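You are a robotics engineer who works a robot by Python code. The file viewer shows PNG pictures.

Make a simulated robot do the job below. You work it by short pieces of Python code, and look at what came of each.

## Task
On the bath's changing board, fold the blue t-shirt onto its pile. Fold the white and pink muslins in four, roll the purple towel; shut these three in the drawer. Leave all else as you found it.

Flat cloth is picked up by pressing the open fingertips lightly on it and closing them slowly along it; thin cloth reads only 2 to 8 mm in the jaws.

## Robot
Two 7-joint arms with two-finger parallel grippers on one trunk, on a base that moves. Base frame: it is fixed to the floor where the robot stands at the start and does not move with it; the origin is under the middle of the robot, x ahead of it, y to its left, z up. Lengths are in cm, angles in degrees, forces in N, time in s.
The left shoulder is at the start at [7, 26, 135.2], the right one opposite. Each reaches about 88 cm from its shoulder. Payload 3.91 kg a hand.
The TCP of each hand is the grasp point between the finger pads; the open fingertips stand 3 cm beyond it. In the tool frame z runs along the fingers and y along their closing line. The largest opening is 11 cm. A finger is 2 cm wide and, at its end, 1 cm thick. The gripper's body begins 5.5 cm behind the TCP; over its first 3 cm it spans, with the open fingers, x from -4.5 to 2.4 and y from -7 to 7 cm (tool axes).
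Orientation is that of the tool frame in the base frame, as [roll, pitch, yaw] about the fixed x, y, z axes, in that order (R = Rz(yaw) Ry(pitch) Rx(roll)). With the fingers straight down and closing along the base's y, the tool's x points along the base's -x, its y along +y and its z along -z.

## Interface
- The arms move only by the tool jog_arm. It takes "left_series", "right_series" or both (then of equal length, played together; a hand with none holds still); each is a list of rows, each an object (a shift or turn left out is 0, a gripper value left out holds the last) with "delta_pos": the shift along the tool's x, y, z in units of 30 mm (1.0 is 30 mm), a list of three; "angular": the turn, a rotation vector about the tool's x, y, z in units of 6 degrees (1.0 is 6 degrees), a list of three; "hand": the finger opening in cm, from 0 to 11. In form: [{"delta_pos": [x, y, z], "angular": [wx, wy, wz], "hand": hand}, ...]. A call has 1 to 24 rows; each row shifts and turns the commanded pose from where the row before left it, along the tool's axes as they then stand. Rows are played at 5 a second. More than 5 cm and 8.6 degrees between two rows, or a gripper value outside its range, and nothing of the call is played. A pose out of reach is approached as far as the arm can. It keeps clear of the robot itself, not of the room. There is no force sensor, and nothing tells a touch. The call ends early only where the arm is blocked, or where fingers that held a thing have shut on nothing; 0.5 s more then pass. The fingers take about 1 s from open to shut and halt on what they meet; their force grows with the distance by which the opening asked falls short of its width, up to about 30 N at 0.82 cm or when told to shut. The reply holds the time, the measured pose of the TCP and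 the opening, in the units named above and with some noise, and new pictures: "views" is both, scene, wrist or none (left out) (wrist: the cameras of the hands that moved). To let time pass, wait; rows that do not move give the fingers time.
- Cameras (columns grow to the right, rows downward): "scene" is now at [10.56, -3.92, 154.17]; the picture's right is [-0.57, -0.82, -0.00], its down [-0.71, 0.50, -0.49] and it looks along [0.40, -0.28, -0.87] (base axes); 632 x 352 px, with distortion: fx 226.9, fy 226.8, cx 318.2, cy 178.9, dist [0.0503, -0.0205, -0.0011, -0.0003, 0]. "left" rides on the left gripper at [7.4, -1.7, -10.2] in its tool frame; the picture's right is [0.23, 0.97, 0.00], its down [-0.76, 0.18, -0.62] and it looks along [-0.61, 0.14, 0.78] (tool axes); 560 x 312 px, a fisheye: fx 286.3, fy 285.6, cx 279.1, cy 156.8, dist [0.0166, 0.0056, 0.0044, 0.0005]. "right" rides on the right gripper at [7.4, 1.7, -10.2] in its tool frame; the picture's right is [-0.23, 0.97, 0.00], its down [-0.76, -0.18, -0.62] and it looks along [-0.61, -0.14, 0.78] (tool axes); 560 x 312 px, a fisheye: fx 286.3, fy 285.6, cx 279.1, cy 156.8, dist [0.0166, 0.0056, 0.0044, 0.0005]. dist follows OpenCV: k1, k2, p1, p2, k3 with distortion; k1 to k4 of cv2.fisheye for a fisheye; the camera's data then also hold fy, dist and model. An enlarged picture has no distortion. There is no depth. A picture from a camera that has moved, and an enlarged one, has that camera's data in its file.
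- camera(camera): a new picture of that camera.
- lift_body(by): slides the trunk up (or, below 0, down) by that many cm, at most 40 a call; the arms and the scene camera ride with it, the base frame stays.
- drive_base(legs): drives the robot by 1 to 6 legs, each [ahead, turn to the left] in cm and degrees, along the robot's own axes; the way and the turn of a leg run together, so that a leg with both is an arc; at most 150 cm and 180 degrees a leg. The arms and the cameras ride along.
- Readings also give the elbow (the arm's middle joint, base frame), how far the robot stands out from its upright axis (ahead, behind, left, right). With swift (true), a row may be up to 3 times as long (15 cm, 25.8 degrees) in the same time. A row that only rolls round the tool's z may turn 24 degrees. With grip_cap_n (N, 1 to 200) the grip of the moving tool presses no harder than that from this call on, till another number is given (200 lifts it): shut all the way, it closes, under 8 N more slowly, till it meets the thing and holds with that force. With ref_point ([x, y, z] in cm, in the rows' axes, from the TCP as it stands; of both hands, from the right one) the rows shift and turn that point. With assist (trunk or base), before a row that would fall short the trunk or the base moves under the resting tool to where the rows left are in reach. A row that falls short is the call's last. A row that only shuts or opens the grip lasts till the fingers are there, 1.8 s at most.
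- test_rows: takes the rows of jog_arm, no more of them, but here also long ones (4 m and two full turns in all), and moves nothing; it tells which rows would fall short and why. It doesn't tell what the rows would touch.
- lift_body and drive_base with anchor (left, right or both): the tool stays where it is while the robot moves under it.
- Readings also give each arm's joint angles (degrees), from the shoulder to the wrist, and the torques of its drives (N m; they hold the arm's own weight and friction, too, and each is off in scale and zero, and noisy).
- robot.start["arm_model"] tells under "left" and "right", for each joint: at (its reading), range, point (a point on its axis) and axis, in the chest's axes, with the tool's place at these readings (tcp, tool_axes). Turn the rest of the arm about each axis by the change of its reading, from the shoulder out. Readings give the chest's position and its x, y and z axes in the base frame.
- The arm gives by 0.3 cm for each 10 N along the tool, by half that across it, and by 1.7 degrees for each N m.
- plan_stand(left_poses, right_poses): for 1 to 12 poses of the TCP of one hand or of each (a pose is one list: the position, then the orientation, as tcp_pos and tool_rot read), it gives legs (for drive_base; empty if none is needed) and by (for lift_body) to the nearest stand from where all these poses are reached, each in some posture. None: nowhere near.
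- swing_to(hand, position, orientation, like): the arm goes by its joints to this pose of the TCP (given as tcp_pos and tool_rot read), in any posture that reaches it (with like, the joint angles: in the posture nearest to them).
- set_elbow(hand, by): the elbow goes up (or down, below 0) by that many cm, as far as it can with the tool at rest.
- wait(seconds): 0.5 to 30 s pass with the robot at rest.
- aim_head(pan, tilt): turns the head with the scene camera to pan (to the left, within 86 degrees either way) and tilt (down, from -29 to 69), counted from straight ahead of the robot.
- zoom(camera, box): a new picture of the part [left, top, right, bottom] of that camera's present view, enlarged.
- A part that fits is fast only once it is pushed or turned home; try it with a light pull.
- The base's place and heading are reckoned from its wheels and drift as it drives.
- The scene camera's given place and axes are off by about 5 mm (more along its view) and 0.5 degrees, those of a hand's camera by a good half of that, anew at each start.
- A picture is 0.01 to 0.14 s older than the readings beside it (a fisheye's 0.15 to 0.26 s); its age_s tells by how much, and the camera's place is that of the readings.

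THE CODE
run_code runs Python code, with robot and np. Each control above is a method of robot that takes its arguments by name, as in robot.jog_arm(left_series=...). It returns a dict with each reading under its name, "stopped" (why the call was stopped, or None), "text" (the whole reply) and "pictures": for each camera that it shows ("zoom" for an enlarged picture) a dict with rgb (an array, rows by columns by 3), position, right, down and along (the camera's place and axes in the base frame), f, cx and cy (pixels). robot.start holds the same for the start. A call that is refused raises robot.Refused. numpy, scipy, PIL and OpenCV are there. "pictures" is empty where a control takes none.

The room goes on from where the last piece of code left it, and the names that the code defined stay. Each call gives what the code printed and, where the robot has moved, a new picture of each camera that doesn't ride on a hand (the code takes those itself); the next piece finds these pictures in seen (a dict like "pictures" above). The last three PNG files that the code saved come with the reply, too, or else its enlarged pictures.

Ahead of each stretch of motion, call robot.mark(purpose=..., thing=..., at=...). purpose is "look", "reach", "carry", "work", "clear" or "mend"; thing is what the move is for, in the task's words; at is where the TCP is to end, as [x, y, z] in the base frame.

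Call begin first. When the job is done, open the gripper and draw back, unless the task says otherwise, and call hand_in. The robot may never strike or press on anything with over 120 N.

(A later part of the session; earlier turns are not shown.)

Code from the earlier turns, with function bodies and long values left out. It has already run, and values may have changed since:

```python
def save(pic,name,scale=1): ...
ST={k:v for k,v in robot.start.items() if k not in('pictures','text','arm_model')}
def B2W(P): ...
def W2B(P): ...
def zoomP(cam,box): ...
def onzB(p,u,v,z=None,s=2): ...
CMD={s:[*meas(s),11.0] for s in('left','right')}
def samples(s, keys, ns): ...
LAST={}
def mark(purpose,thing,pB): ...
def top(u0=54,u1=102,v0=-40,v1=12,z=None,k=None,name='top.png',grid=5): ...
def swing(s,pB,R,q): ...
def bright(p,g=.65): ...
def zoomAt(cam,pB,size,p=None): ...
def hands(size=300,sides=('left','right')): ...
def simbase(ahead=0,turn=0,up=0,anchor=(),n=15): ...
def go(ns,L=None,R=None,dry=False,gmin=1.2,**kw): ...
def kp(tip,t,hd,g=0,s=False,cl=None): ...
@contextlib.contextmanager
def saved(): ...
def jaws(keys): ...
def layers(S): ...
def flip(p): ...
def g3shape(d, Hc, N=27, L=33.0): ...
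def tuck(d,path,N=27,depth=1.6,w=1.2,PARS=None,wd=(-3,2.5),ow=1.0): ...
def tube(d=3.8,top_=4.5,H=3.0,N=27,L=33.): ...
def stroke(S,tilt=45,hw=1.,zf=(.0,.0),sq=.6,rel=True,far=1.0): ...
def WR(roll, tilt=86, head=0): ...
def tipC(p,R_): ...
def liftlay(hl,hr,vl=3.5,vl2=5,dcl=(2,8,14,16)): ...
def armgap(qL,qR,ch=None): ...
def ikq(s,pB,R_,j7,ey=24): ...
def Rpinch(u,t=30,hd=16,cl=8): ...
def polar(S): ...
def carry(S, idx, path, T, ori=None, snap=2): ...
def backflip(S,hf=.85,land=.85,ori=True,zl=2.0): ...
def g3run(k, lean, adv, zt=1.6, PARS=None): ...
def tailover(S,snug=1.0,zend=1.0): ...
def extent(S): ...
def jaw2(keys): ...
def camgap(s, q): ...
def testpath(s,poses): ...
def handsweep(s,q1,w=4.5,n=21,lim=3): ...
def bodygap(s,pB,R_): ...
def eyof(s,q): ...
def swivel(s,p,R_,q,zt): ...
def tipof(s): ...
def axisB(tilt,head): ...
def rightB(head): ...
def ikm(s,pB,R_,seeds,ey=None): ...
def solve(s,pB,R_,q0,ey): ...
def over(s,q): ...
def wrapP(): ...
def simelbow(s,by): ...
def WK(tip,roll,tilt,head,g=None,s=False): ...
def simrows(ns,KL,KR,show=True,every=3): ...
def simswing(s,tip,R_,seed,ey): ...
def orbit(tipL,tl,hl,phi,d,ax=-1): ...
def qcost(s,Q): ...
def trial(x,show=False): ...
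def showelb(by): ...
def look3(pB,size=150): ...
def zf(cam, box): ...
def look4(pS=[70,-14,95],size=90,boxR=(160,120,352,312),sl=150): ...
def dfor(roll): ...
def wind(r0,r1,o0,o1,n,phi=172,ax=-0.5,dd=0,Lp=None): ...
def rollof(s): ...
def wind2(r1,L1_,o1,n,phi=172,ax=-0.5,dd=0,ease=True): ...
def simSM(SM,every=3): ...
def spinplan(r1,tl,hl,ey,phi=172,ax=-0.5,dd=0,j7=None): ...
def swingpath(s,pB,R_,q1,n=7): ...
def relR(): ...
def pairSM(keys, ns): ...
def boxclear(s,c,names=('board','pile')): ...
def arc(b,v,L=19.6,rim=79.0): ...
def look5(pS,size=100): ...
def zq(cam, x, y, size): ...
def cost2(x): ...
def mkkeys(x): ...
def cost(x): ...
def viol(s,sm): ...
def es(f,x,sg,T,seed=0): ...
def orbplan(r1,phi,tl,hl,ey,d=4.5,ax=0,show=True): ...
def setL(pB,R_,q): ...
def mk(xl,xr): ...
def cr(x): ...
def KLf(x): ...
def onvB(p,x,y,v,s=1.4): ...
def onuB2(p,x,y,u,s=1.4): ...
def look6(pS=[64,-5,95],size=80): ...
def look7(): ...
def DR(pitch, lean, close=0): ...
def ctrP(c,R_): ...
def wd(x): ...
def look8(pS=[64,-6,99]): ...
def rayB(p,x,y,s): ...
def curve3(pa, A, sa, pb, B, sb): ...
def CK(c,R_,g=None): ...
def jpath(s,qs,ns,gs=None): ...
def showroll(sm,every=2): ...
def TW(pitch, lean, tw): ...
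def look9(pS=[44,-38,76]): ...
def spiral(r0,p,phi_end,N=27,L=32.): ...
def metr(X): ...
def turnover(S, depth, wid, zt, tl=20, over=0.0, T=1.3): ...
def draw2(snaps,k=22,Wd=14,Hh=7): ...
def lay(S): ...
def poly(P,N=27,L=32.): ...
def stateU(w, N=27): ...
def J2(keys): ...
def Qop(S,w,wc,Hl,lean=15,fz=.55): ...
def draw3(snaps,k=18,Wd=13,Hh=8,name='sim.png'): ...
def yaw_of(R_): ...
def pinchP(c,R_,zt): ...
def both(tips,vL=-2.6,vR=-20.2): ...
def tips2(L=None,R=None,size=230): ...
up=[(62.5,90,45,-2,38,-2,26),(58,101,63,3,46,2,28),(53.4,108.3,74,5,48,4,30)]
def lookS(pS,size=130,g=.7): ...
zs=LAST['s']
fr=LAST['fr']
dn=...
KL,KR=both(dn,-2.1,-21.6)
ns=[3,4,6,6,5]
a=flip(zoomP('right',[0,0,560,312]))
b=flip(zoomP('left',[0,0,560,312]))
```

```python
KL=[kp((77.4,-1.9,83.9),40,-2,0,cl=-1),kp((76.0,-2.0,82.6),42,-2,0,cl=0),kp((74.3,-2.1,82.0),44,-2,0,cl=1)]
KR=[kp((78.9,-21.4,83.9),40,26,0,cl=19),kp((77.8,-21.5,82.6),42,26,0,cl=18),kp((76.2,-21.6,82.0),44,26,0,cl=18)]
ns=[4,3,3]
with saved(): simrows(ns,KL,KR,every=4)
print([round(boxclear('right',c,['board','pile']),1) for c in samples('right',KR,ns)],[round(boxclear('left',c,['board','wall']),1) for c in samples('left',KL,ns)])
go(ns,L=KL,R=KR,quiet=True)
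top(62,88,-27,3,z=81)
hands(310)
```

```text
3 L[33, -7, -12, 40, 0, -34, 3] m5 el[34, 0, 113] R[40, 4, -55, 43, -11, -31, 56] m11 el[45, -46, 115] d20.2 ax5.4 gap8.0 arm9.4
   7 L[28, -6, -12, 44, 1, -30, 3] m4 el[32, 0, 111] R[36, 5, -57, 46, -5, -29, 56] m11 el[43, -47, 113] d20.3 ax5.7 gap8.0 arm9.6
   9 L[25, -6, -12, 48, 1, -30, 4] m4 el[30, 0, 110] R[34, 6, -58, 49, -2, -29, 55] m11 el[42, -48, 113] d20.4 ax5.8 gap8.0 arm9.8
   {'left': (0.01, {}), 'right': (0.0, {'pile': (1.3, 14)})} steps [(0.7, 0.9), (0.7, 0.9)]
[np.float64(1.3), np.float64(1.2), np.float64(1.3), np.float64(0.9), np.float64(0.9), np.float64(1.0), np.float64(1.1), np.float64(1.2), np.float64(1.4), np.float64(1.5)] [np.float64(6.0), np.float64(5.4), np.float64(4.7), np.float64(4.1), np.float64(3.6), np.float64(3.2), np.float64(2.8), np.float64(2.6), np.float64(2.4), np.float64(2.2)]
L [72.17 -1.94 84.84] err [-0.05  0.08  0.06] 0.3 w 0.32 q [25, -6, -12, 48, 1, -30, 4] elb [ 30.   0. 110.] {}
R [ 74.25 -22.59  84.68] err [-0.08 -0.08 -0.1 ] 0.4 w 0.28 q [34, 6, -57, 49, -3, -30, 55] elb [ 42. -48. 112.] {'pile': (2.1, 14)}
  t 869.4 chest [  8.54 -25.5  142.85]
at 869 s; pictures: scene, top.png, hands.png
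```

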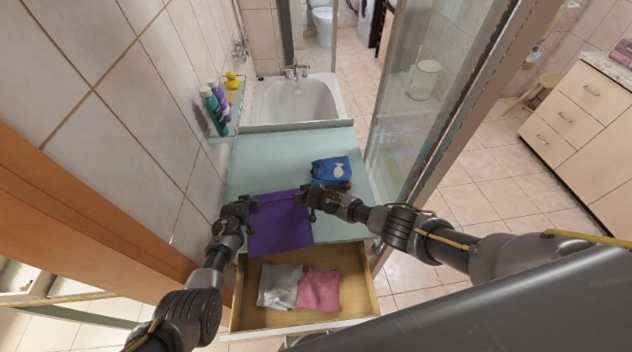

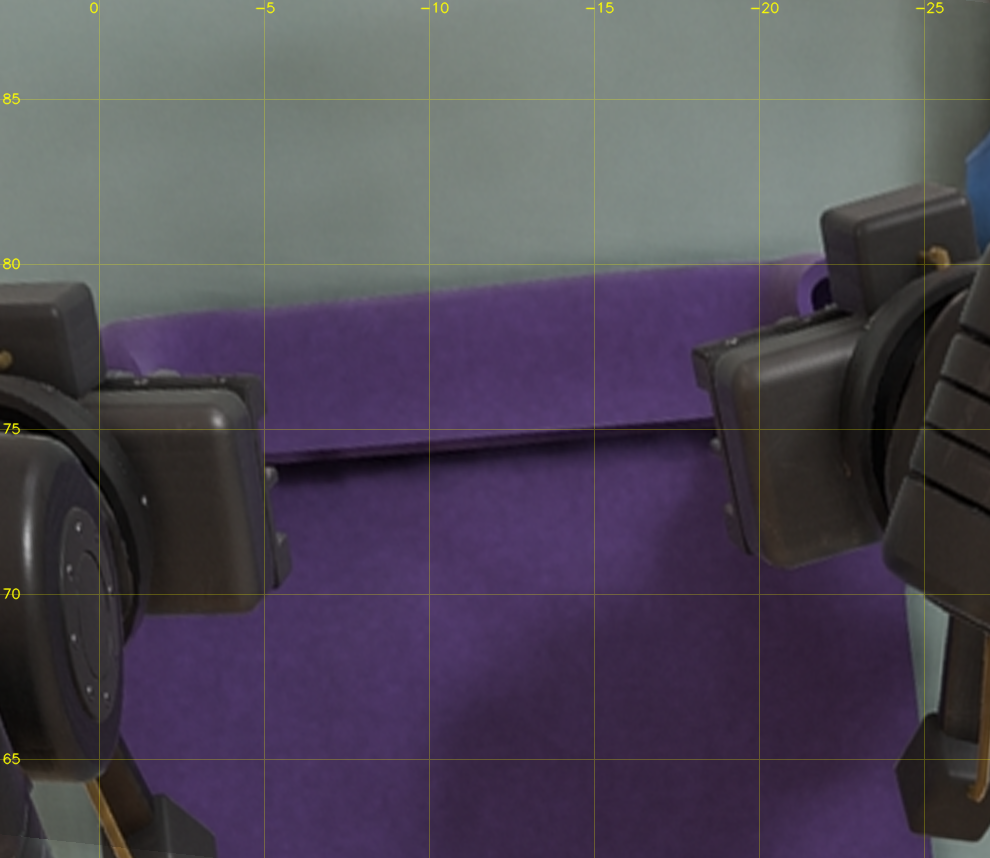

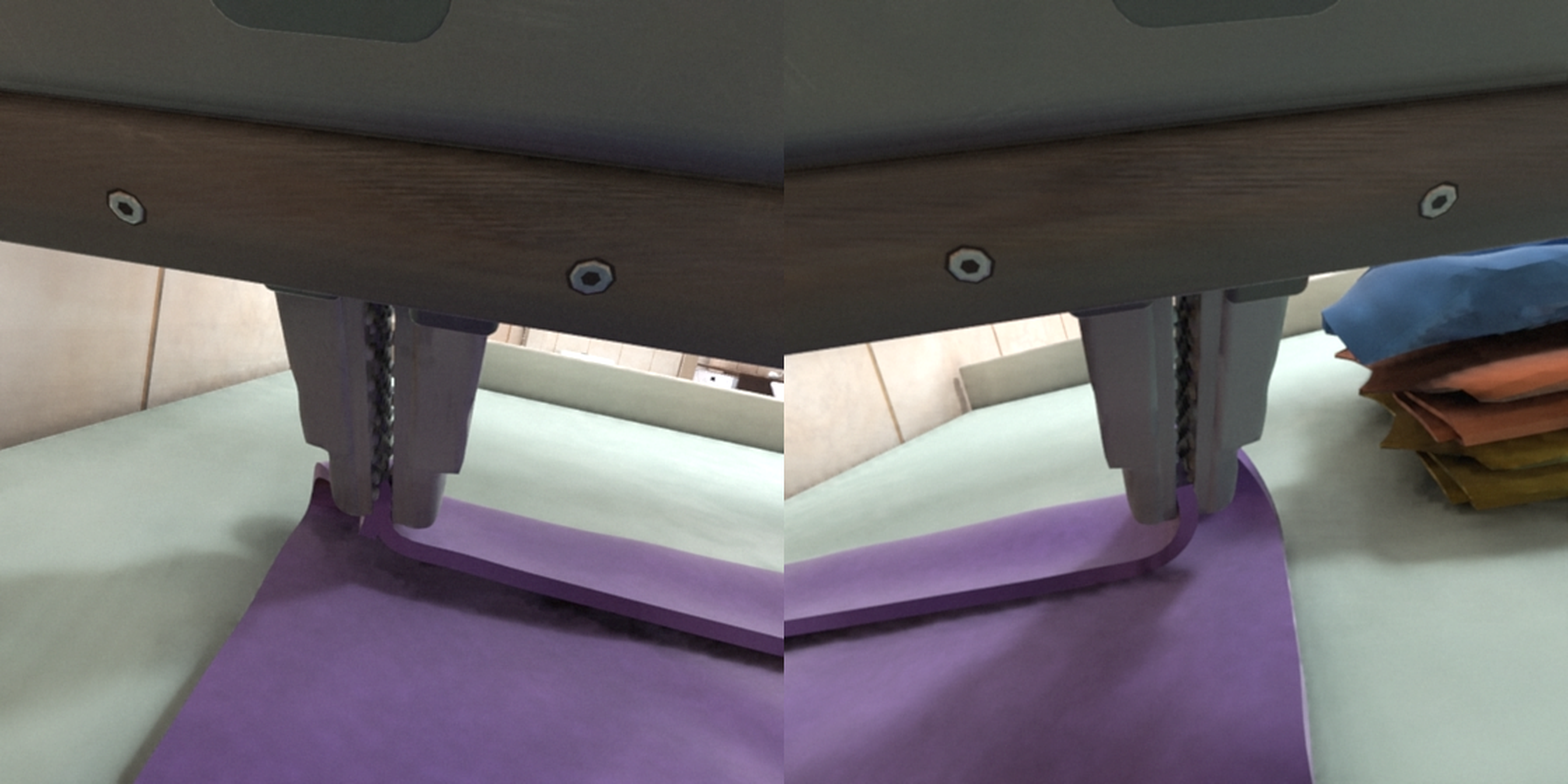

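```python
KL=[kp((74.1,-2.1,81.55),44,-2,0,cl=1),kp((74.1,-0.9,81.55),44,-2,3.0,cl=1,s=True),kp((73.3,-1.2,85),45,-2,3.4,cl=1)]
KR=[kp((75.8,-21.6,81.55),44,24,0,cl=18),kp((76.0,-22.3,81.55),44,22,2.7,cl=18,s=True),kp((74.6,-21.5,85),45,22,3.0,cl=18)]
ns=[2,3,3]
print([round(boxclear('right',c,['board','pile']),1) for c in samples('right',KR,ns)],[round(boxclear('left',c,['board','wall']),1) for c in samples('left',KL,ns)])
mark('clear','purple towel',KR[-1][0])
go(ns,L=KL,R=KR,quiet=True)
top(48,88,-30,6,z=80.5)
hands(310)
```

```text
[np.float64(1.7), np.float64(1.7), np.float64(1.2), np.float64(0.4), np.float64(0.0), np.float64(0.1), np.float64(0.6), np.float64(1.1)] [np.float64(2.0), np.float64(1.8), np.float64(1.8), np.float64(1.8), np.float64(1.8), np.float64(2.6), np.float64(4.2), np.float64(5.3)]
L [71.12 -1.08 87.82] err [-0.06  0.04  0.06] 0.2 w 3.45 q [21, -4, -12, 61, 0, -37, 4] elb [ 27.   1. 109.] {}
R [ 72.58 -22.4   87.68] err [-0.05 -0.11 -0.08] 0.3 w 3.01 q [32, 10, -60, 62, 2, -40, 55] elb [ 42. -50. 112.] {}
  t 871.5 chest [  8.58 -25.49 142.81]
at 872 s; pictures: scene, top.png, hands.png
```

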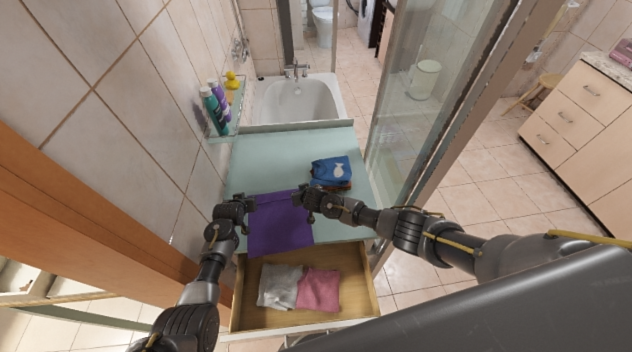

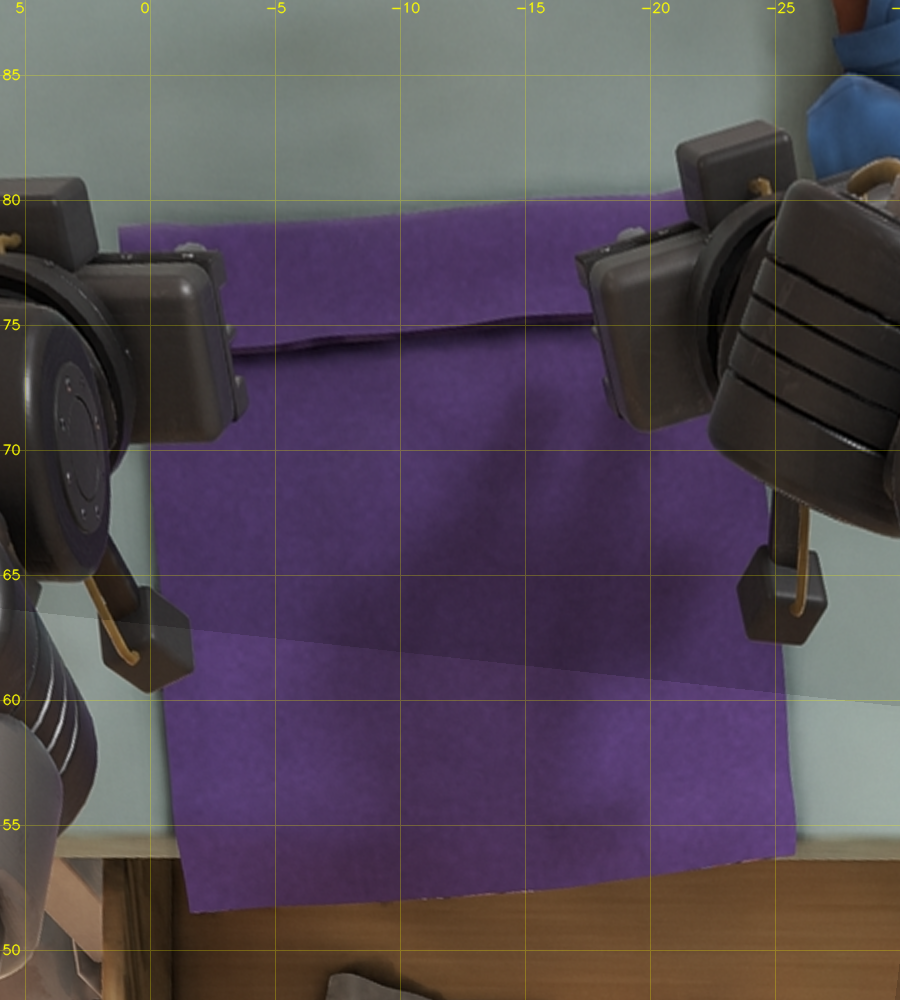

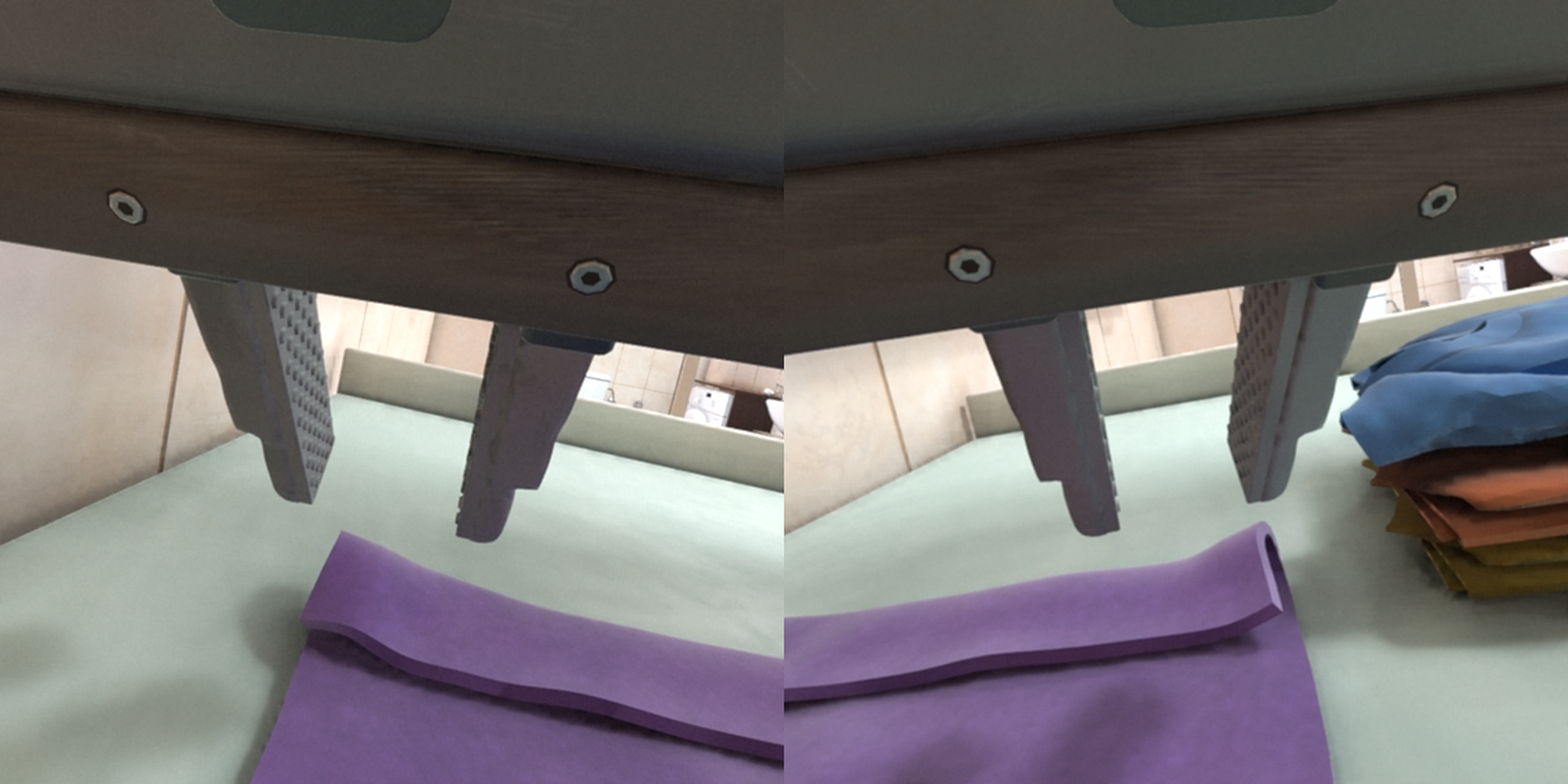

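```python
def EK(Pl,R_,w,g=None,s=False):
    # key that puts the lower finger's pad tip at Pl for opening w
    y=W2B(R_[:,1]);y=y*np.sign(y[2]);k=(np.array(Pl,float)+y*w/2-3*W2B(R_[:,2]),R_,w if g is None else g);return k+('s',) if s else k
RLe=WR(-90,70,0);RRe=WR(90,70,14)
preL=EK([50.5,-4.8,77.8],RLe,4.6);preR=EK([50.7,-21.2,79.2],RRe,3.6)
KL=[WK([66,-3,89],-25,52,0,4),WK([56,-4.5,87],-65,64,0,4.6),(preL[0]+[-.5,0,2.5],RLe,4.6),preL]
KR=[WK([67,-21.3,89],20,52,24,3.6),WK([57,-21.3,87.5],62,64,18,3.6),(preR[0]+[-.5,0,2.5],RRe,3.6),preR]
ns=[5,7,5,3]
T1a=[(58,84.5,68),(65,91.5,65),(73.3,99,62)];T1b=[(77,96.5,60),(84,89.5,55),(89.8,82.6,50)]
def T1keys(P,g=0):
    KL=[WK([u,-4.8+(u-54.4)*.08,z],-90,t,0,g) for u,z,t in P];KR=[WK([u+(u-54.4)*.08,-20.6+(u-54.4)*.08,z+(z-80.3)*.08],90,t,22,g) for u,z,t in P];return KL,KR
with saved():
    simrows(ns,KL,KR,every=4)
    simrows([4,5,6],*T1keys(T1a),every=5)
    simbase(12,0,0,anchor=('left','right'))
    simrows([3,5,5],*T1keys(T1b),every=4)
```

```text
3 L[10, 3, -25, 81, 8, -40, -10] m7 el[20, 4, 106] R[32, 18, -77, 81, 15, -47, 39] m18 el[41, -55, 112] d19.3 ax4.9 gap7.1 arm8.7
   7 L[3, 11, -38, 89, 21, -33, -29] m11 el[15, 7, 105] R[34, 18, -100, 85, 45, -51, 13] m18 el[41, -55, 112] d18.2 ax4.7 gap7.3 arm8.2
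  11 L[-1, 15, -48, 89, 32, -21, -49] m14 el[11, 9, 106] R[32, 10, -117, 78, 73, -52, -17] m13 el[39, -51, 110] d17.5 ax4.7 gap8.0 arm8.8
  15 L[-4, 16, -56, 81, 41, -6, -66] m14 el[9, 9, 106] R[19, 3, -112, 63, 81, -40, -47] m6 el[31, -47, 106] d16.8 ax3.8 gap8.0 arm10.1
  19 L[-3, 13, -56, 69, 41, 1, -64] m12 el[10, 7, 105] R[16, 0, -111, 50, 75, -36, -38] m3 el[29, -46, 106] d16.7 ax3.7 gap8.0 arm9.8
   {'left': (0.0, {}), 'right': (0.0, {})} steps [(1.9, 6.8), (1.9, 7.2)]
   4 L[5, 15, -54, 79, 34, -15, -66] m14 el[15, 9, 106] R[30, 11, -110, 71, 62, -41, -39] m12 el[38, -51, 110] d16.4 ax4.2 gap8.0 arm10.5
   9 L[14, 15, -50, 87, 27, -31, -67] m14 el[20, 11, 107] R[41, 17, -102, 84, 47, -50, -37] m18 el[45, -54, 114] d16.5 ax4.4 gap8.0 arm10.4
  14 L[23, 13, -46, 86, 17, -42, -64] m14 el[26, 11, 109] R[48, 19, -89, 86, 22, -54, -28] m21 el[48, -55, 118] d16.6 ax4.6 gap8.0 arm10.4
   {'left': (0.0, {}), 'right': (0.0, {'post': (-1.8, 5), 'glass': (1.8, 5)})} steps [(2.4, 0.6), (2.4, 2.7)]
base [ 20.4 -23.2   9.8 142.8] ikerr 0.0 {'left': [10, 18, -54, 106, 38, -46, -79], 'right': [46, 19, -111, 104, 69, -64, -56]} {('left', 'wall'): (1.5, 7), ('right', 'post'): (-6.0, 5), ('right', 'glass'): (-6.0, 5)}
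   3 L[16, 15, -51, 93, 26, -44, -68] m14 el[33, 13, 108] R[45, 21, -99, 93, 34, -58, -31] m22 el[59, -54, 117] d16.7 ax5.0 gap8.0 arm10.2
   7 L[23, 9, -47, 71, 14, -36, -60] m12 el[38, 10, 109] R[44, 16, -90, 71, 14, -44, -19] m18 el[58, -51, 116] d16.9 ax5.5 gap8.0 arm10.0
  11 L[34, -1, -45, 37, 7, -20, -56] m7 el[46, 5, 113] R[45, 2, -86, 35, 4, -23, -14] m10 el[58, -41, 116] d17.0 ax6.0 gap8.0 arm9.8
  12 L[37, -4, -45, 28, 6, -16, -55] m6 el[48, 3, 114] R[45, -3, -86, 23, 3, -16, -14] m6 el[57, -38, 117] d17.0 ax6.1 gap8.0 arm9.8
   {'left': (0.01, {'wall': (-3.1, 5)}), 'right': (0.01, {'post': (-4.1, 4), 'glass': (-5.9, 5), 'pile': (-0.1, 15)})} steps [(2.1, 1.2), (2.3, 1.2)]
at 872 s; pictures: none, as the robot has not moved
```

```python
def T1keys(P,g=0,rr=-90,hr=30):
    KL=[WK([u,-4.8+(u-54.4)*.08,z],-90,t,0,g) for u,z,t in P];KR=[WK([u+(u-54.4)*.08,-20.6+(u-54.4)*.08,z+(z-80.3)*.08],rr,t,hr,g) for u,z,t in P];return KL,KR
for rr,eR in ((-90,25),(90,24)):
  RRe=WR(rr,70,18);preR=EK([50.7,-21.2,79.2],RRe,3.6)
  with saved():
    qL,e=solve('left',preL[0],RLe,[-15,0,-10,70,0,5,-85],25);qR,e2=solve('right',preR[0],RRe,[-5,0,-40,60,20,0,30-rr],eR)
    print('---',rr,qL.round(0),qR.round(0),round(e,2),round(e2,2),eyof('left',qL),eyof('right',qR))
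    ST['left_joint angles']=qL.tolist();ST['right_joint angles']=qR.tolist();CMD['left']=[B2W(preL[0]),RLe,0];CMD['right']=[B2W(preR[0]),RRe,0]
    simrows([5,5,6],*T1keys(T1a,rr=rr),every=5)
    simbase(12,0,0,anchor=('left','right'))
    simbase(0,0,-5,anchor=('left','right'))
    simrows([3,5,5],*T1keys(T1b,rr=rr),every=4)
```

```text
--- -90 [-13.   0. -20.  73.  11.   9. -89.] [  5.   3. -81.  59.  61. -11. 124.] 0.01 0.01 5.3 5.3
   4 L[-7, -1, -19, 80, 10, -4, -90] m5 el[9, 0, 105] R[15, 15, -82, 74, 45, -19, 125] m13 el[31, -55, 107] d16.3 ax4.1 gap8.0 arm8.4
   9 L[0, -2, -18, 87, 9, -23, -92] m4 el[15, 0, 105] R[25, 19, -77, 86, 33, -33, 126] m17 el[37, -56, 110] d16.4 ax4.4 gap7.8 arm8.3
  14 L[12, -4, -17, 87, 9, -37, -92] m3 el[22, 0, 107] R[35, 20, -68, 88, 13, -42, 136] m20 el[43, -56, 114] d16.6 ax4.6 gap7.6 arm8.2
  15 L[13, -4, -17, 86, 9, -38, -92] m3 el[23, 0, 107] R[36, 20, -67, 88, 11, -43, 137] m20 el[44, -56, 114] d16.6 ax4.6 gap7.6 arm8.2
   {'left': (0.0, {}), 'right': (0.0, {'post': (2.6, 7)})} steps [(2.3, 0.6), (2.4, 3.3)]
base [ 20.4 -23.2   9.8 142.8] ikerr 0.01 {'left': [-4, -3, -22, 107, 17, -41, -99], 'right': [26, 25, -77, 108, 37, -51, 118]} {('right', 'post'): (-3.8, 5), ('right', 'glass'): (-0.2, 5)}
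base [ 20.4 -23.2   9.8 137.8] ikerr 0.0 {'left': [-3, -5, -23, 115, 22, -49, -106], 'right': [29, 25, -76, 115, 40, -59, 113]} {('right', 'post'): (-5.2, 5), ('right', 'glass'): (-1.6, 5)}
   3 L[4, -5, -20, 101, 16, -47, -99] m2 el[29, 0, 101] R[32, 25, -69, 102, 16, -53, 133] m22 el[53, -57, 108] d16.7 ax5.0 gap7.2 arm8.0
   7 L[13, -7, -17, 81, 10, -41, -94] m1 el[35, 0, 102] R[35, 19, -65, 82, 3, -42, 141] m19 el[55, -54, 109] d16.9 ax5.5 gap6.6 arm7.7
  11 L[25, -9, -14, 55, 7, -30, -91] m2 el[42, 1, 105] R[40, 10, -64, 54, -4, -27, 143] m14 el[57, -47, 110] d17.0 ax6.0 gap6.0 arm7.4
  12 L[27, -9, -13, 50, 6, -28, -90] m2 el[43, 1, 106] R[41, 8, -64, 48, -4, -24, 143] m13 el[58, -46, 110] d17.0 ax6.1 gap6.0 arm7.3
   {'left': (0.0, {}), 'right': (0.0, {'post': (-6.0, 5), 'glass': (-4.8, 5), 'pile': (-1.5, 14)})} steps [(2.1, 1.2), (2.3, 1.2)]
--- 90 [-13.   0. -20.  73.  11.   9. -89.] [ -1.   1. -65.  62.  52.  -2. -66.] 0.01 0.0 5.3 4.3
   4 L[-7, -1, -19, 80, 10, -4, -90] m5 el[9, 0, 105] R[8, 12, -66, 76, 36, -13, -65] m12 el[27, -54, 106] d16.3 ax4.1 gap8.0 arm11.8
   9 L[0, -2, -18, 87, 9, -23, -92] m4 el[15, 0, 105] R[17, 16, -62, 87, 26, -30, -64] m14 el[33, -55, 108] d16.4 ax4.4 gap8.0 arm11.6
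  14 L[12, -4, -17, 87, 9, -37, -92] m3 el[22, 0, 107] R[27, 16, -55, 88, 10, -41, -56] m16 el[39, -54, 111] d16.6 ax4.6 gap8.0 arm11.5
  15 L[13, -4, -17, 86, 9, -38, -92] m3 el[23, 0, 107] R[28, 15, -54, 88, 8, -42, -55] m16 el[40, -54, 111] d16.6 ax4.6 gap8.0 arm11.5
   {'left': (0.0, {}), 'right': (0.0, {})} steps [(2.3, 0.6), (2.4, 3.3)]
base [ 20.4 -23.2   9.8 142.8] ikerr 0.01 {'left': [-4, -3, -22, 107, 17, -41, -99], 'right': [17, 21, -62, 108, 30, -48, -71]} {('right', 'post'): (1.2, 5)}
base [ 20.4 -23.2   9.8 137.8] ikerr 0.0 {'left': [-3, -5, -23, 115, 22, -49, -106], 'right': [19, 20, -61, 115, 33, -57, -75]} {('right', 'post'): (-0.1, 5), ('right', 'glass'): (3.5, 5)}
   3 L[4, -5, -20, 101, 16, -47, -99] m2 el[29, 0, 101] R[23, 20, -55, 102, 13, -52, -58] m18 el[49, -55, 105] d16.7 ax5.0 gap8.0 arm11.3
   7 L[13, -7, -17, 81, 10, -41, -94] m1 el[35, 0, 102] R[28, 15, -52, 82, 1, -42, -52] m16 el[52, -52, 106] d16.9 ax5.5 gap8.0 arm11.0
  11 L[25, -9, -14, 55, 7, -30, -91] m2 el[42, 1, 105] R[35, 7, -50, 54, -4, -28, -51] m12 el[55, -46, 108] d17.0 ax6.0 gap8.0 arm10.7
  12 L[27, -9, -13, 50, 6, -28, -90] m2 el[43, 1, 106] R[37, 5, -50, 48, -5, -25, -51] m12 el[56, -45, 109] d17.0 ax6.1 gap8.0 arm10.7
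   {'left': (0.0, {}), 'right': (0.0, {'post': (-3.7, 5), 'glass': (-1.0, 5), 'pile': (-0.1, 15)})} steps [(2.1, 1.2), (2.3, 1.2)]
at 872 s; pictures: none, as the robot has not moved
```

```python
RRe=WR(90,70,20);preR=EK([50.7,-21.2,79.2],RRe,3.6)
def T1k(P,g=0):
    KL=[WK([u,-4.8,z],-90,t,0,g) for u,z,t,hr in P];KR=[WK([u,-20.8,z+(z-80.3)*.06],90,t,hr,g) for u,z,t,hr in P];return KL,KR
Pa=[(52,83,70,26),(44.5,87,70,38)];Pb=[(52,93,68,40),(61,99,63,36)];Pc=[(64.5,96.5,60,34),(71.5,89.5,55,30),(77.5,82.6,50,26)]
with saved():
    qL,e=solve('left',preL[0],RLe,[-15,0,-10,70,0,5,-85],26.5);qR,e2=solve('right',preR[0],RRe,[-5,0,-40,60,20,0,-60],24.5)
    print(qL.round(0),qR.round(0),round(e,2),round(e2,2),eyof('left',qL),eyof('right',qR))
    ST['left_joint angles']=qL.tolist();ST['right_joint angles']=qR.tolist();CMD['left']=[B2W(preL[0]),RLe,0];CMD['right']=[B2W(preR[0]),RRe,0]
    simrows([4,5],*T1k(Pa),every=5);simrows([5,6],*T1k(Pb),every=5);simrows([3,5,5],*T1k(Pc),every=5)
# swings to poses above the pre-grips
hvL=EK([50.5,-4.8,84.5],RLe,4.6);hvR=EK([50.7,-21.2,85],RRe,3.6)
qLh,e=solve('left',hvL[0],RLe,qL,26.5);qRh,e=solve('right',hvR[0],RRe,qR,24.5)
swingpath('left',hvL[0],RLe,qLh,7);handsweep('left',qLh,3.4)
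with saved():
    ST['left_joint angles']=qLh.tolist();CMD['left']=[B2W(hvL[0]),RLe,3.4]
    swingpath('right',hvR[0],RRe,qRh,7);handsweep('right',qRh,3.0)
```

```text
[-12.   3. -26.  73.  16.   9. -85.] [ -3.   2. -61.  65.  47.   0. -69.] 0.0 0.02 6.8 4.8
   4 L[-15, 4, -26, 84, 17, 1, -86] m8 el[4, 2, 106] R[-2, 10, -64, 78, 42, -6, -72] m10 el[21, -54, 105] d16.4 ax3.9 gap8.0 arm11.8
   8 L[-25, 8, -27, 97, 19, 0, -89] m10 el[-3, 3, 108] R[-6, 18, -70, 93, 40, -8, -78] m16 el[19, -59, 106] d16.5 ax3.9 gap8.0 arm13.3
   {'left': (0.01, {}), 'right': (0.0, {})} steps [(2.3, 0.0), (2.2, 2.9)]
   4 L[-18, 6, -27, 106, 18, -18, -92] m9 el[2, 2, 106] R[3, 23, -66, 105, 32, -24, -76] m18 el[25, -61, 107] d16.4 ax3.7 gap8.0 arm13.4
   9 L[-5, 2, -25, 108, 18, -38, -95] m6 el[10, 1, 105] R[13, 23, -61, 109, 23, -42, -69] m18 el[31, -60, 108] d16.4 ax3.5 gap8.0 arm12.6
  10 L[-4, 1, -25, 108, 18, -40, -96] m6 el[11, 1, 105] R[14, 23, -60, 110, 22, -44, -68] m18 el[32, -60, 108] d16.4 ax3.5 gap8.0 arm12.5
   {'left': (0.0, {}), 'right': (0.0, {})} steps [(2.2, 1.0), (2.3, 1.4)]
   4 L[6, -1, -23, 90, 13, -38, -91] m4 el[18, 0, 106] R[20, 19, -57, 93, 12, -41, -58] m17 el[35, -57, 109] d16.4 ax3.6 gap8.0 arm11.6
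   9 L[20, -6, -20, 58, 8, -27, -86] m3 el[27, -1, 109] R[27, 10, -54, 65, 6, -30, -53] m12 el[39, -51, 110] d16.4 ax3.8 gap8.0 arm10.6
  12 L[32, -9, -18, 31, 7, -15, -83] m3 el[34, -2, 113] R[33, 3, -53, 43, 4, -21, -51] m9 el[41, -46, 112] d16.5 ax3.9 gap8.0 arm10.1
   {'left': (0.01, {}), 'right': (0.0, {'pile': (3.3, 15)})} steps [(2.2, 1.2), (2.2, 1.5)]
[-18.   2. -22.  91.  13.  -3. -91.] [  2.   0. 106.] {'board': (4.9, 15)}
   [73.2, -1.2, 85.7] d21.1 ax5.5 m4 g8.0
   [70.2, -1.3, 84.5] d21.6 ax6.9 m4 g8.0
   [66.8, -1.7, 83.8] d22.6 ax9.3 m4 g8.0
   [63.2, -2.4, 83.7] d24.2 ax12.6 m5 g8.0
   [59.3, -3.1, 84.1] d26.3 ax16.7 m6 g8.0
   [55.4, -3.9, 85.1] d28.9 ax21.4 m6 g8.0
   [51.3, -4.8, 86.7] d31.9 ax26.3 m7 g8.0
 sweep {'board': (1.7, 0.55)} other arm 8.0
[-12.   1. -48.  84.  37.  -3. -87.] [ 14. -49. 105.] {'board': (4.1, 15)}
   [74.4, -21.5, 85.5] d31.8 ax26.1 m13 g8.0
   [69.7, -18.4, 84.2] d26.3 ax22.1 m11 g8.0
   [65.3, -16.5, 83.9] d21.6 ax18.1 m9 g8.0
   [61.3, -15.8, 84.2] d18.0 ax14.3 m7 g8.0
   [57.8, -16.3, 84.9] d15.7 ax10.7 m6 g8.0
   [54.5, -18.1, 85.8] d15.2 ax7.3 m6 g8.0
   [51.3, -21.0, 86.7] d16.7 ax4.0 m5 g8.0
 sweep {'pile': (1.1, 0.0), 'board': (3.0, 0.6)} other arm 8.0
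at 872 s; pictures: none, as the robot has not moved
```

```python
hvL=EK([50.0,-4.8,86.5],RLe,4.6);hvR=EK([50.2,-21.2,86.5],RRe,3.6)
qLh,e=solve('left',hvL[0],RLe,qL,26.5);qRh,e=solve('right',hvR[0],RRe,qR,24.5)
handsweep('left',qLh,3.4)
mark('reach','purple towel',preL[0])
swing('left',hvL[0],RLe,qLh)
handsweep('right',qRh,3.0)
mark('reach','purple towel',preR[0])
swing('right',hvR[0],RRe,qRh)
preL=EK([50.3,-4.8,76.8],RLe,4.8);preR=EK([50.7,-21.2,78.3],RRe,3.8)
go([6],L=[preL],R=[preR],quiet=True)
lookS([55,-12,80],110)
```

```text
sweep {'board': (2.6, 0.5)} other arm 8.0
L [48.04 -4.8  89.7 ] err [0.07 0.   0.01] 0.2 w 3.45 q [-19, 3, -22, 96, 13, -7, -92] elb [  1.   0. 106.] {}
R [ 72.58 -22.41  87.67] err [-0.05 -0.11 -0.09] 0.3 w 3.01 q [32, 10, -60, 62, 2, -40, 55] elb [ 42. -50. 112.] {}
  t 873.9 chest [  8.58 -25.52 142.81]
 sweep {'pile': (1.1, 0.0)} other arm 8.0
L [47.99 -4.76 89.69] err [0.03 0.04 0.  ] 0.1 w 3.45 q [-19, 3, -22, 96, 13, -6, -92] elb [  1.   0. 106.] {}
R [ 48.1  -21.94  89.27] err [-0.03  0.01  0.05] 0.2 w 3.01 q [-13, 1, -47, 88, 37, -5, -90] elb [ 13. -50. 106.] {}
  t 877.1 chest [  8.53 -25.5  142.85]
L [48.3  -4.77 80.05] err [-0.    0.03 -0.03] 0.2 w 4.83 q [-12, 0, -22, 70, 13, 12, -87] elb [  6.  -0. 105.] {}
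R [ 48.66 -21.88  81.1 ] err [-0.    0.06 -0.01] 0.1 w 3.82 q [-8, -3, -44, 64, 34, 9, -81] elb [ 16. -46. 105.] {}
  t 878.8 chest [  8.56 -25.52 142.85]
at 879 s; pictures: scene, tw.png, r.png
```

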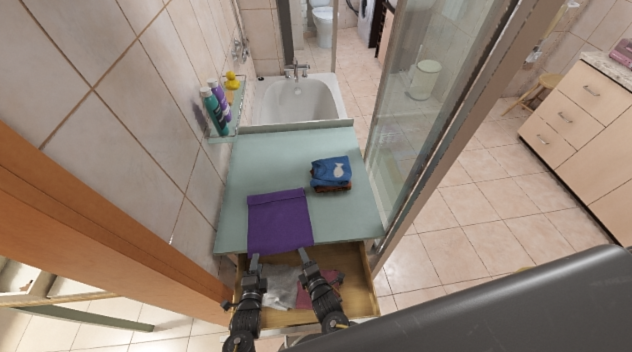

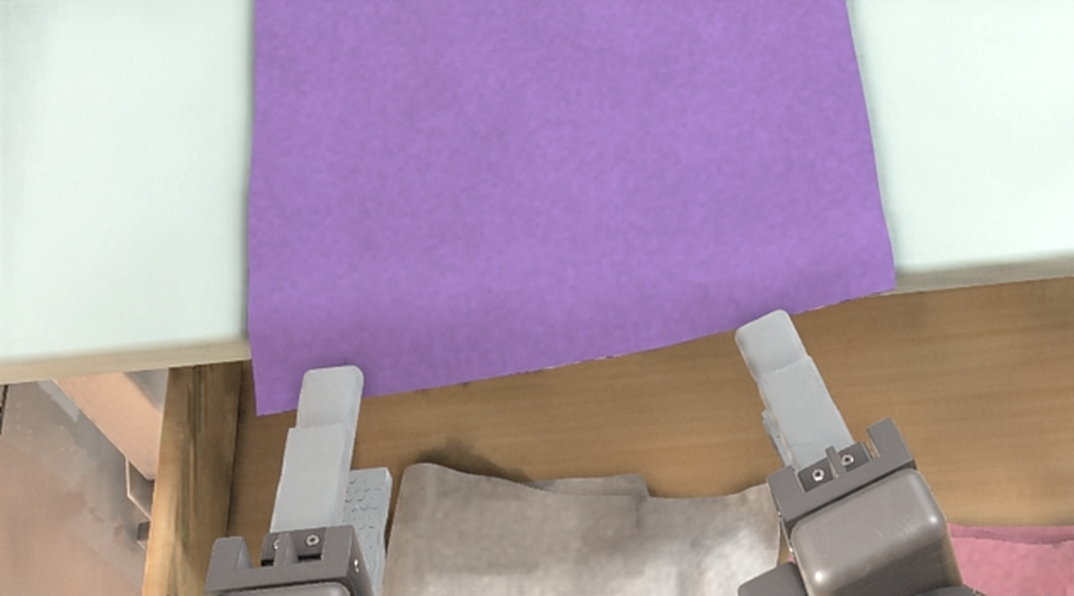

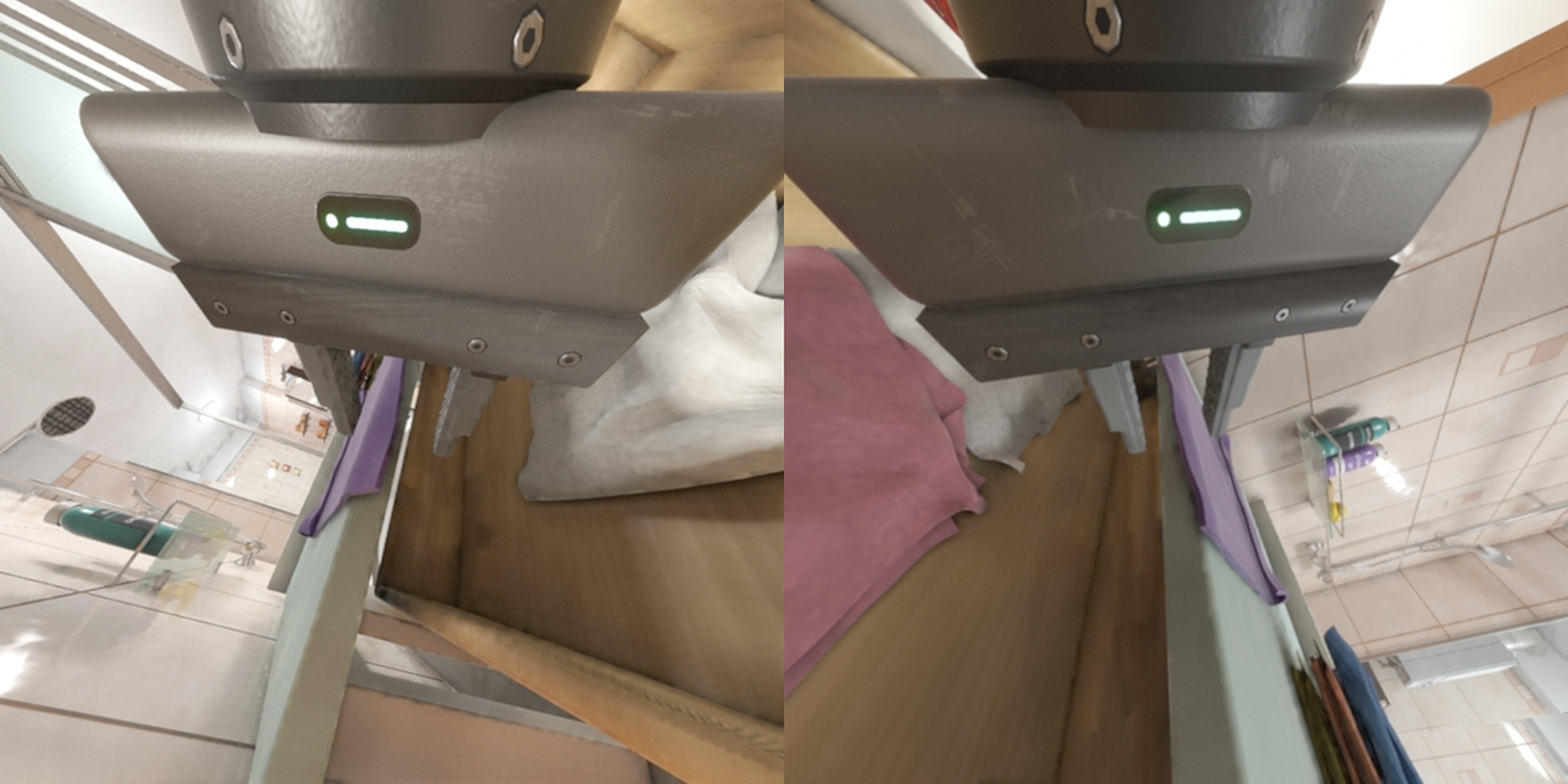

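```python
KL=[EK([53.9,-4.8,77.6],RLe,4.0,s=True),EK([54.0,-4.8,79.3],RLe,1.6),EK([54.1,-4.8,79.85],RLe,.35,0),EK([54.1,-4.8,79.85],RLe,.35,0)]
KR=[EK([54.0,-20.4,78.5],RRe,3.2,s=True),EK([54.1,-20.4,79.4],RRe,1.5),EK([54.15,-20.4,79.85],RRe,.35,0),EK([54.15,-20.4,79.85],RRe,.35,0)]
ns=[4,3,1,2]
print([round(boxclear('right',c,['board']),1) for c in samples('right',KR,ns)],[round(boxclear('left',c,['board','dleft']),1) for c in samples('left',KL,ns)])
go(ns,L=KL,R=KR,quiet=True,force=True)
hands(200)
```

```text
[np.float64(2.7), np.float64(2.1), np.float64(1.7), np.float64(1.2), np.float64(1.2), np.float64(1.1), np.float64(1.1), np.float64(0.3), np.float64(0.3), np.float64(0.3)] [np.float64(3.5), np.float64(2.4), np.float64(1.3), np.float64(0.8), np.float64(0.7), np.float64(0.7), np.float64(0.7), np.float64(0.6), np.float64(0.6), np.float64(0.6)]
L [51.48 -4.79 81.23] err [0.14 0.01 0.19] 0.7 w 0.39 q [-9, 0, -22, 70, 12, 9, -87] elb [  8.  -0. 105.] {}
R [ 51.61 -21.28  81.17] err [0.05 0.07 0.13] 0.5 w 0.32 q [-5, -4, -43, 61, 33, 9, -80] elb [ 18. -45. 105.] {}
  t 880.9 chest [  8.48 -25.51 142.86]
at 881 s; pictures: scene, hands.png
```

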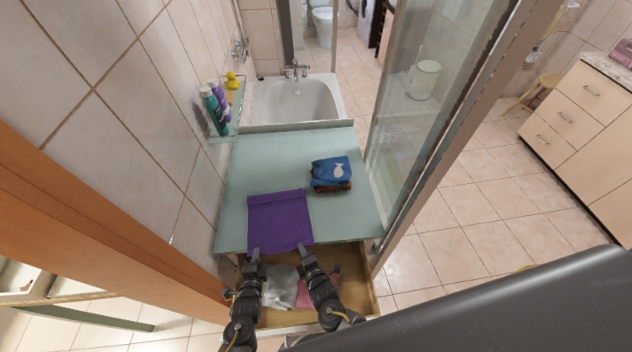

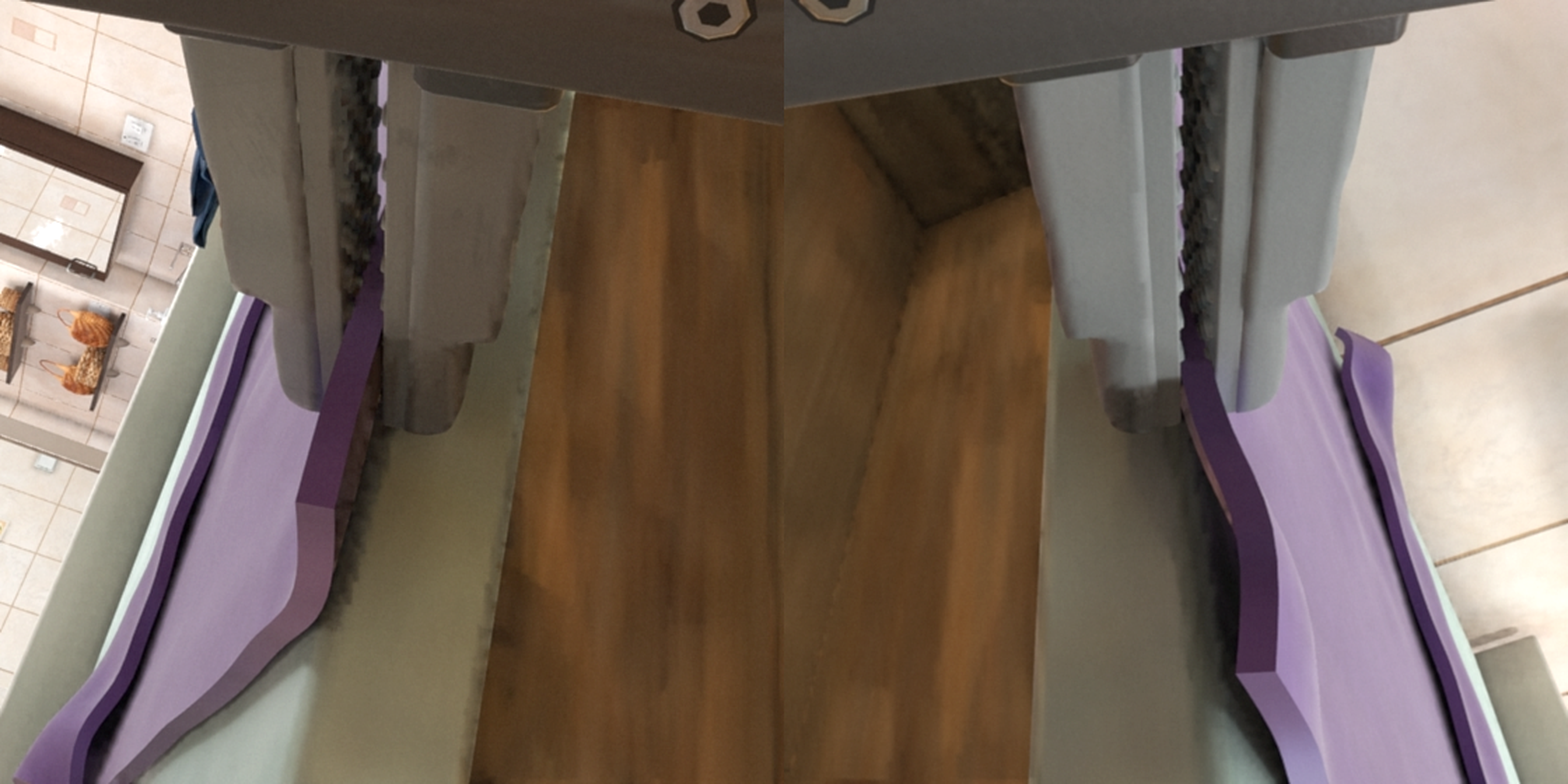

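```python
KL=[WK([51.5,-4.8,82.3],-90,70,0,0),WK([44.8,-4.9,86.3],-90,70,0,0)]
KR=[WK([51.2,-20.4,82.4],90,70,24,0),WK([43.4,-20.4,86.6],90,70,34,0)]
with saved(): simrows([4,7],KL,KR,every=3)
mark('work','purple towel',KR[-1][0])
go([4,7],L=KL,R=KR,quiet=True)
top(48,78,-30,4,z=80.7)
```

```text
2 L[-13, 1, -22, 77, 13, 6, -88] m6 el[6, 0, 105] R[-8, -1, -45, 70, 32, 5, -82] m4 el[16, -48, 105] d16.1 ax3.8 gap8.0 arm10.5
   5 L[-18, 3, -23, 85, 13, 3, -89] m7 el[2, 0, 106] R[-12, 4, -48, 79, 31, 1, -84] m6 el[14, -51, 105] d15.9 ax3.4 gap8.0 arm11.2
   8 L[-23, 4, -23, 92, 14, 2, -90] m8 el[-1, 1, 107] R[-15, 8, -51, 88, 30, -1, -87] m9 el[12, -54, 106] d15.8 ax2.8 gap8.0 arm11.9
  10 L[-26, 5, -23, 95, 15, 1, -91] m8 el[-3, 1, 108] R[-17, 10, -52, 91, 29, -2, -88] m10 el[11, -56, 106] d15.7 ax2.6 gap8.0 arm12.2
   {'left': (0.01, {}), 'right': (0.01, {})} steps [(1.3, 0.0), (1.5, 1.7)]
L [42.01 -4.91 87.32] err [ 0.03 -0.01 -0.01] 0.2 w 0.37 q [-26, 4, -23, 95, 14, 2, -91] elb [ -3.   1. 108.] {}
R [ 41.   -21.96  87.68] err [-0.07  0.01  0.05] 0.2 w 0.32 q [-17, 10, -52, 91, 29, -1, -89] elb [ 11. -55. 106.] {}
  t 883.6 chest [  8.52 -25.49 142.87]
at 884 s; pictures: scene, top.png
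```

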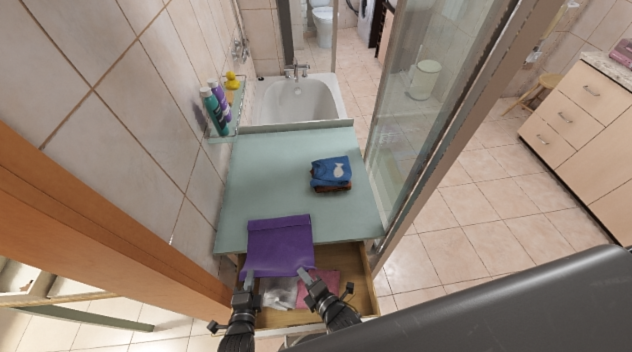

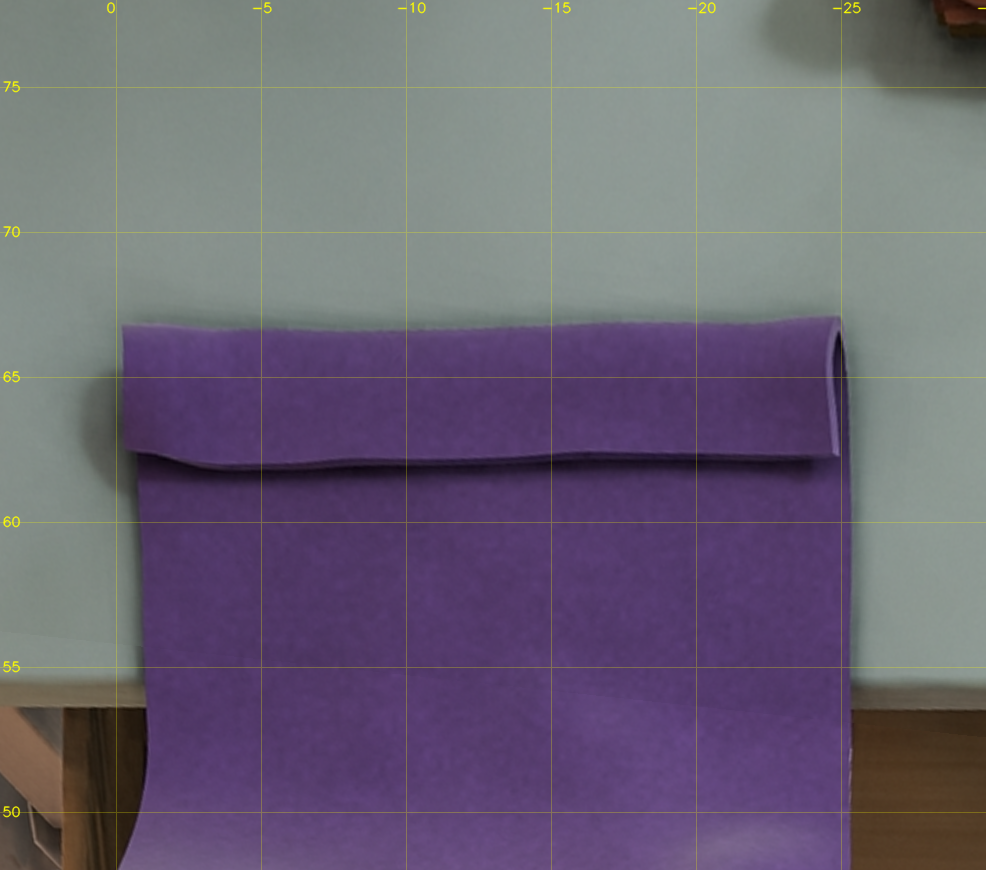

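```python
KL=[WK([51.5,-4.8,92],-90,68,0,0),WK([61.4,-4.7,98.6],-90,63,0,0)]
KR=[WK([50.8,-20.3,93],90,68,36,0),WK([61.7,-20.2,100.1],90,63,33,0)]
with saved(): simrows([6,8],KL,KR,every=5)
go([6,8],L=KL,R=KR,quiet=True)
z=zoomAt('scene',[62,-12,86],110);LAST['s']=z;save(bright(z,.7),'tw.png',1.6)
a=zoomAt('left',[63,-2,81],150);b=zoomAt('right',[63,-24,81],150);LAST['zl']=a;LAST['zr']=b
save(np.hstack([np.rot90(bright(a,.6),-1),np.rot90(bright(b,.6),1)]),'r.png',1.4)
```

```text
4 L[-21, 3, -23, 103, 14, -13, -93] m7 el[0, 1, 106] R[-11, 13, -50, 102, 25, -17, -88] m12 el[16, -57, 106] d15.8 ax2.9 gap8.0 arm12.3
   9 L[-12, 0, -22, 107, 14, -29, -96] m6 el[7, 0, 105] R[-2, 13, -46, 108, 20, -34, -85] m12 el[22, -56, 105] d15.9 ax3.3 gap8.0 arm12.0
  13 L[-5, -2, -21, 106, 15, -39, -97] m4 el[11, -1, 105] R[4, 11, -43, 108, 16, -43, -82] m12 el[26, -54, 106] d16.0 ax3.6 gap8.0 arm11.6
   {'left': (0.0, {}), 'right': (0.0, {})} steps [(1.8, 0.8), (2.0, 0.9)]
L [58.82 -4.69 99.9 ] err [ 0.1   0.01 -0.06] 0.2 w 0.37 q [-4, -2, -21, 106, 14, -38, -97] elb [ 11.  -1. 105.] {}
R [ 59.51 -21.63 101.43] err [ 0.05  0.03 -0.03] 0.2 w 0.32 q [4, 11, -43, 108, 16, -43, -82] elb [ 26. -54. 106.] {}
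  t 887.0 chest [  8.59 -25.52 142.85]
at 888 s; pictures: scene, tw.png, r.png
```

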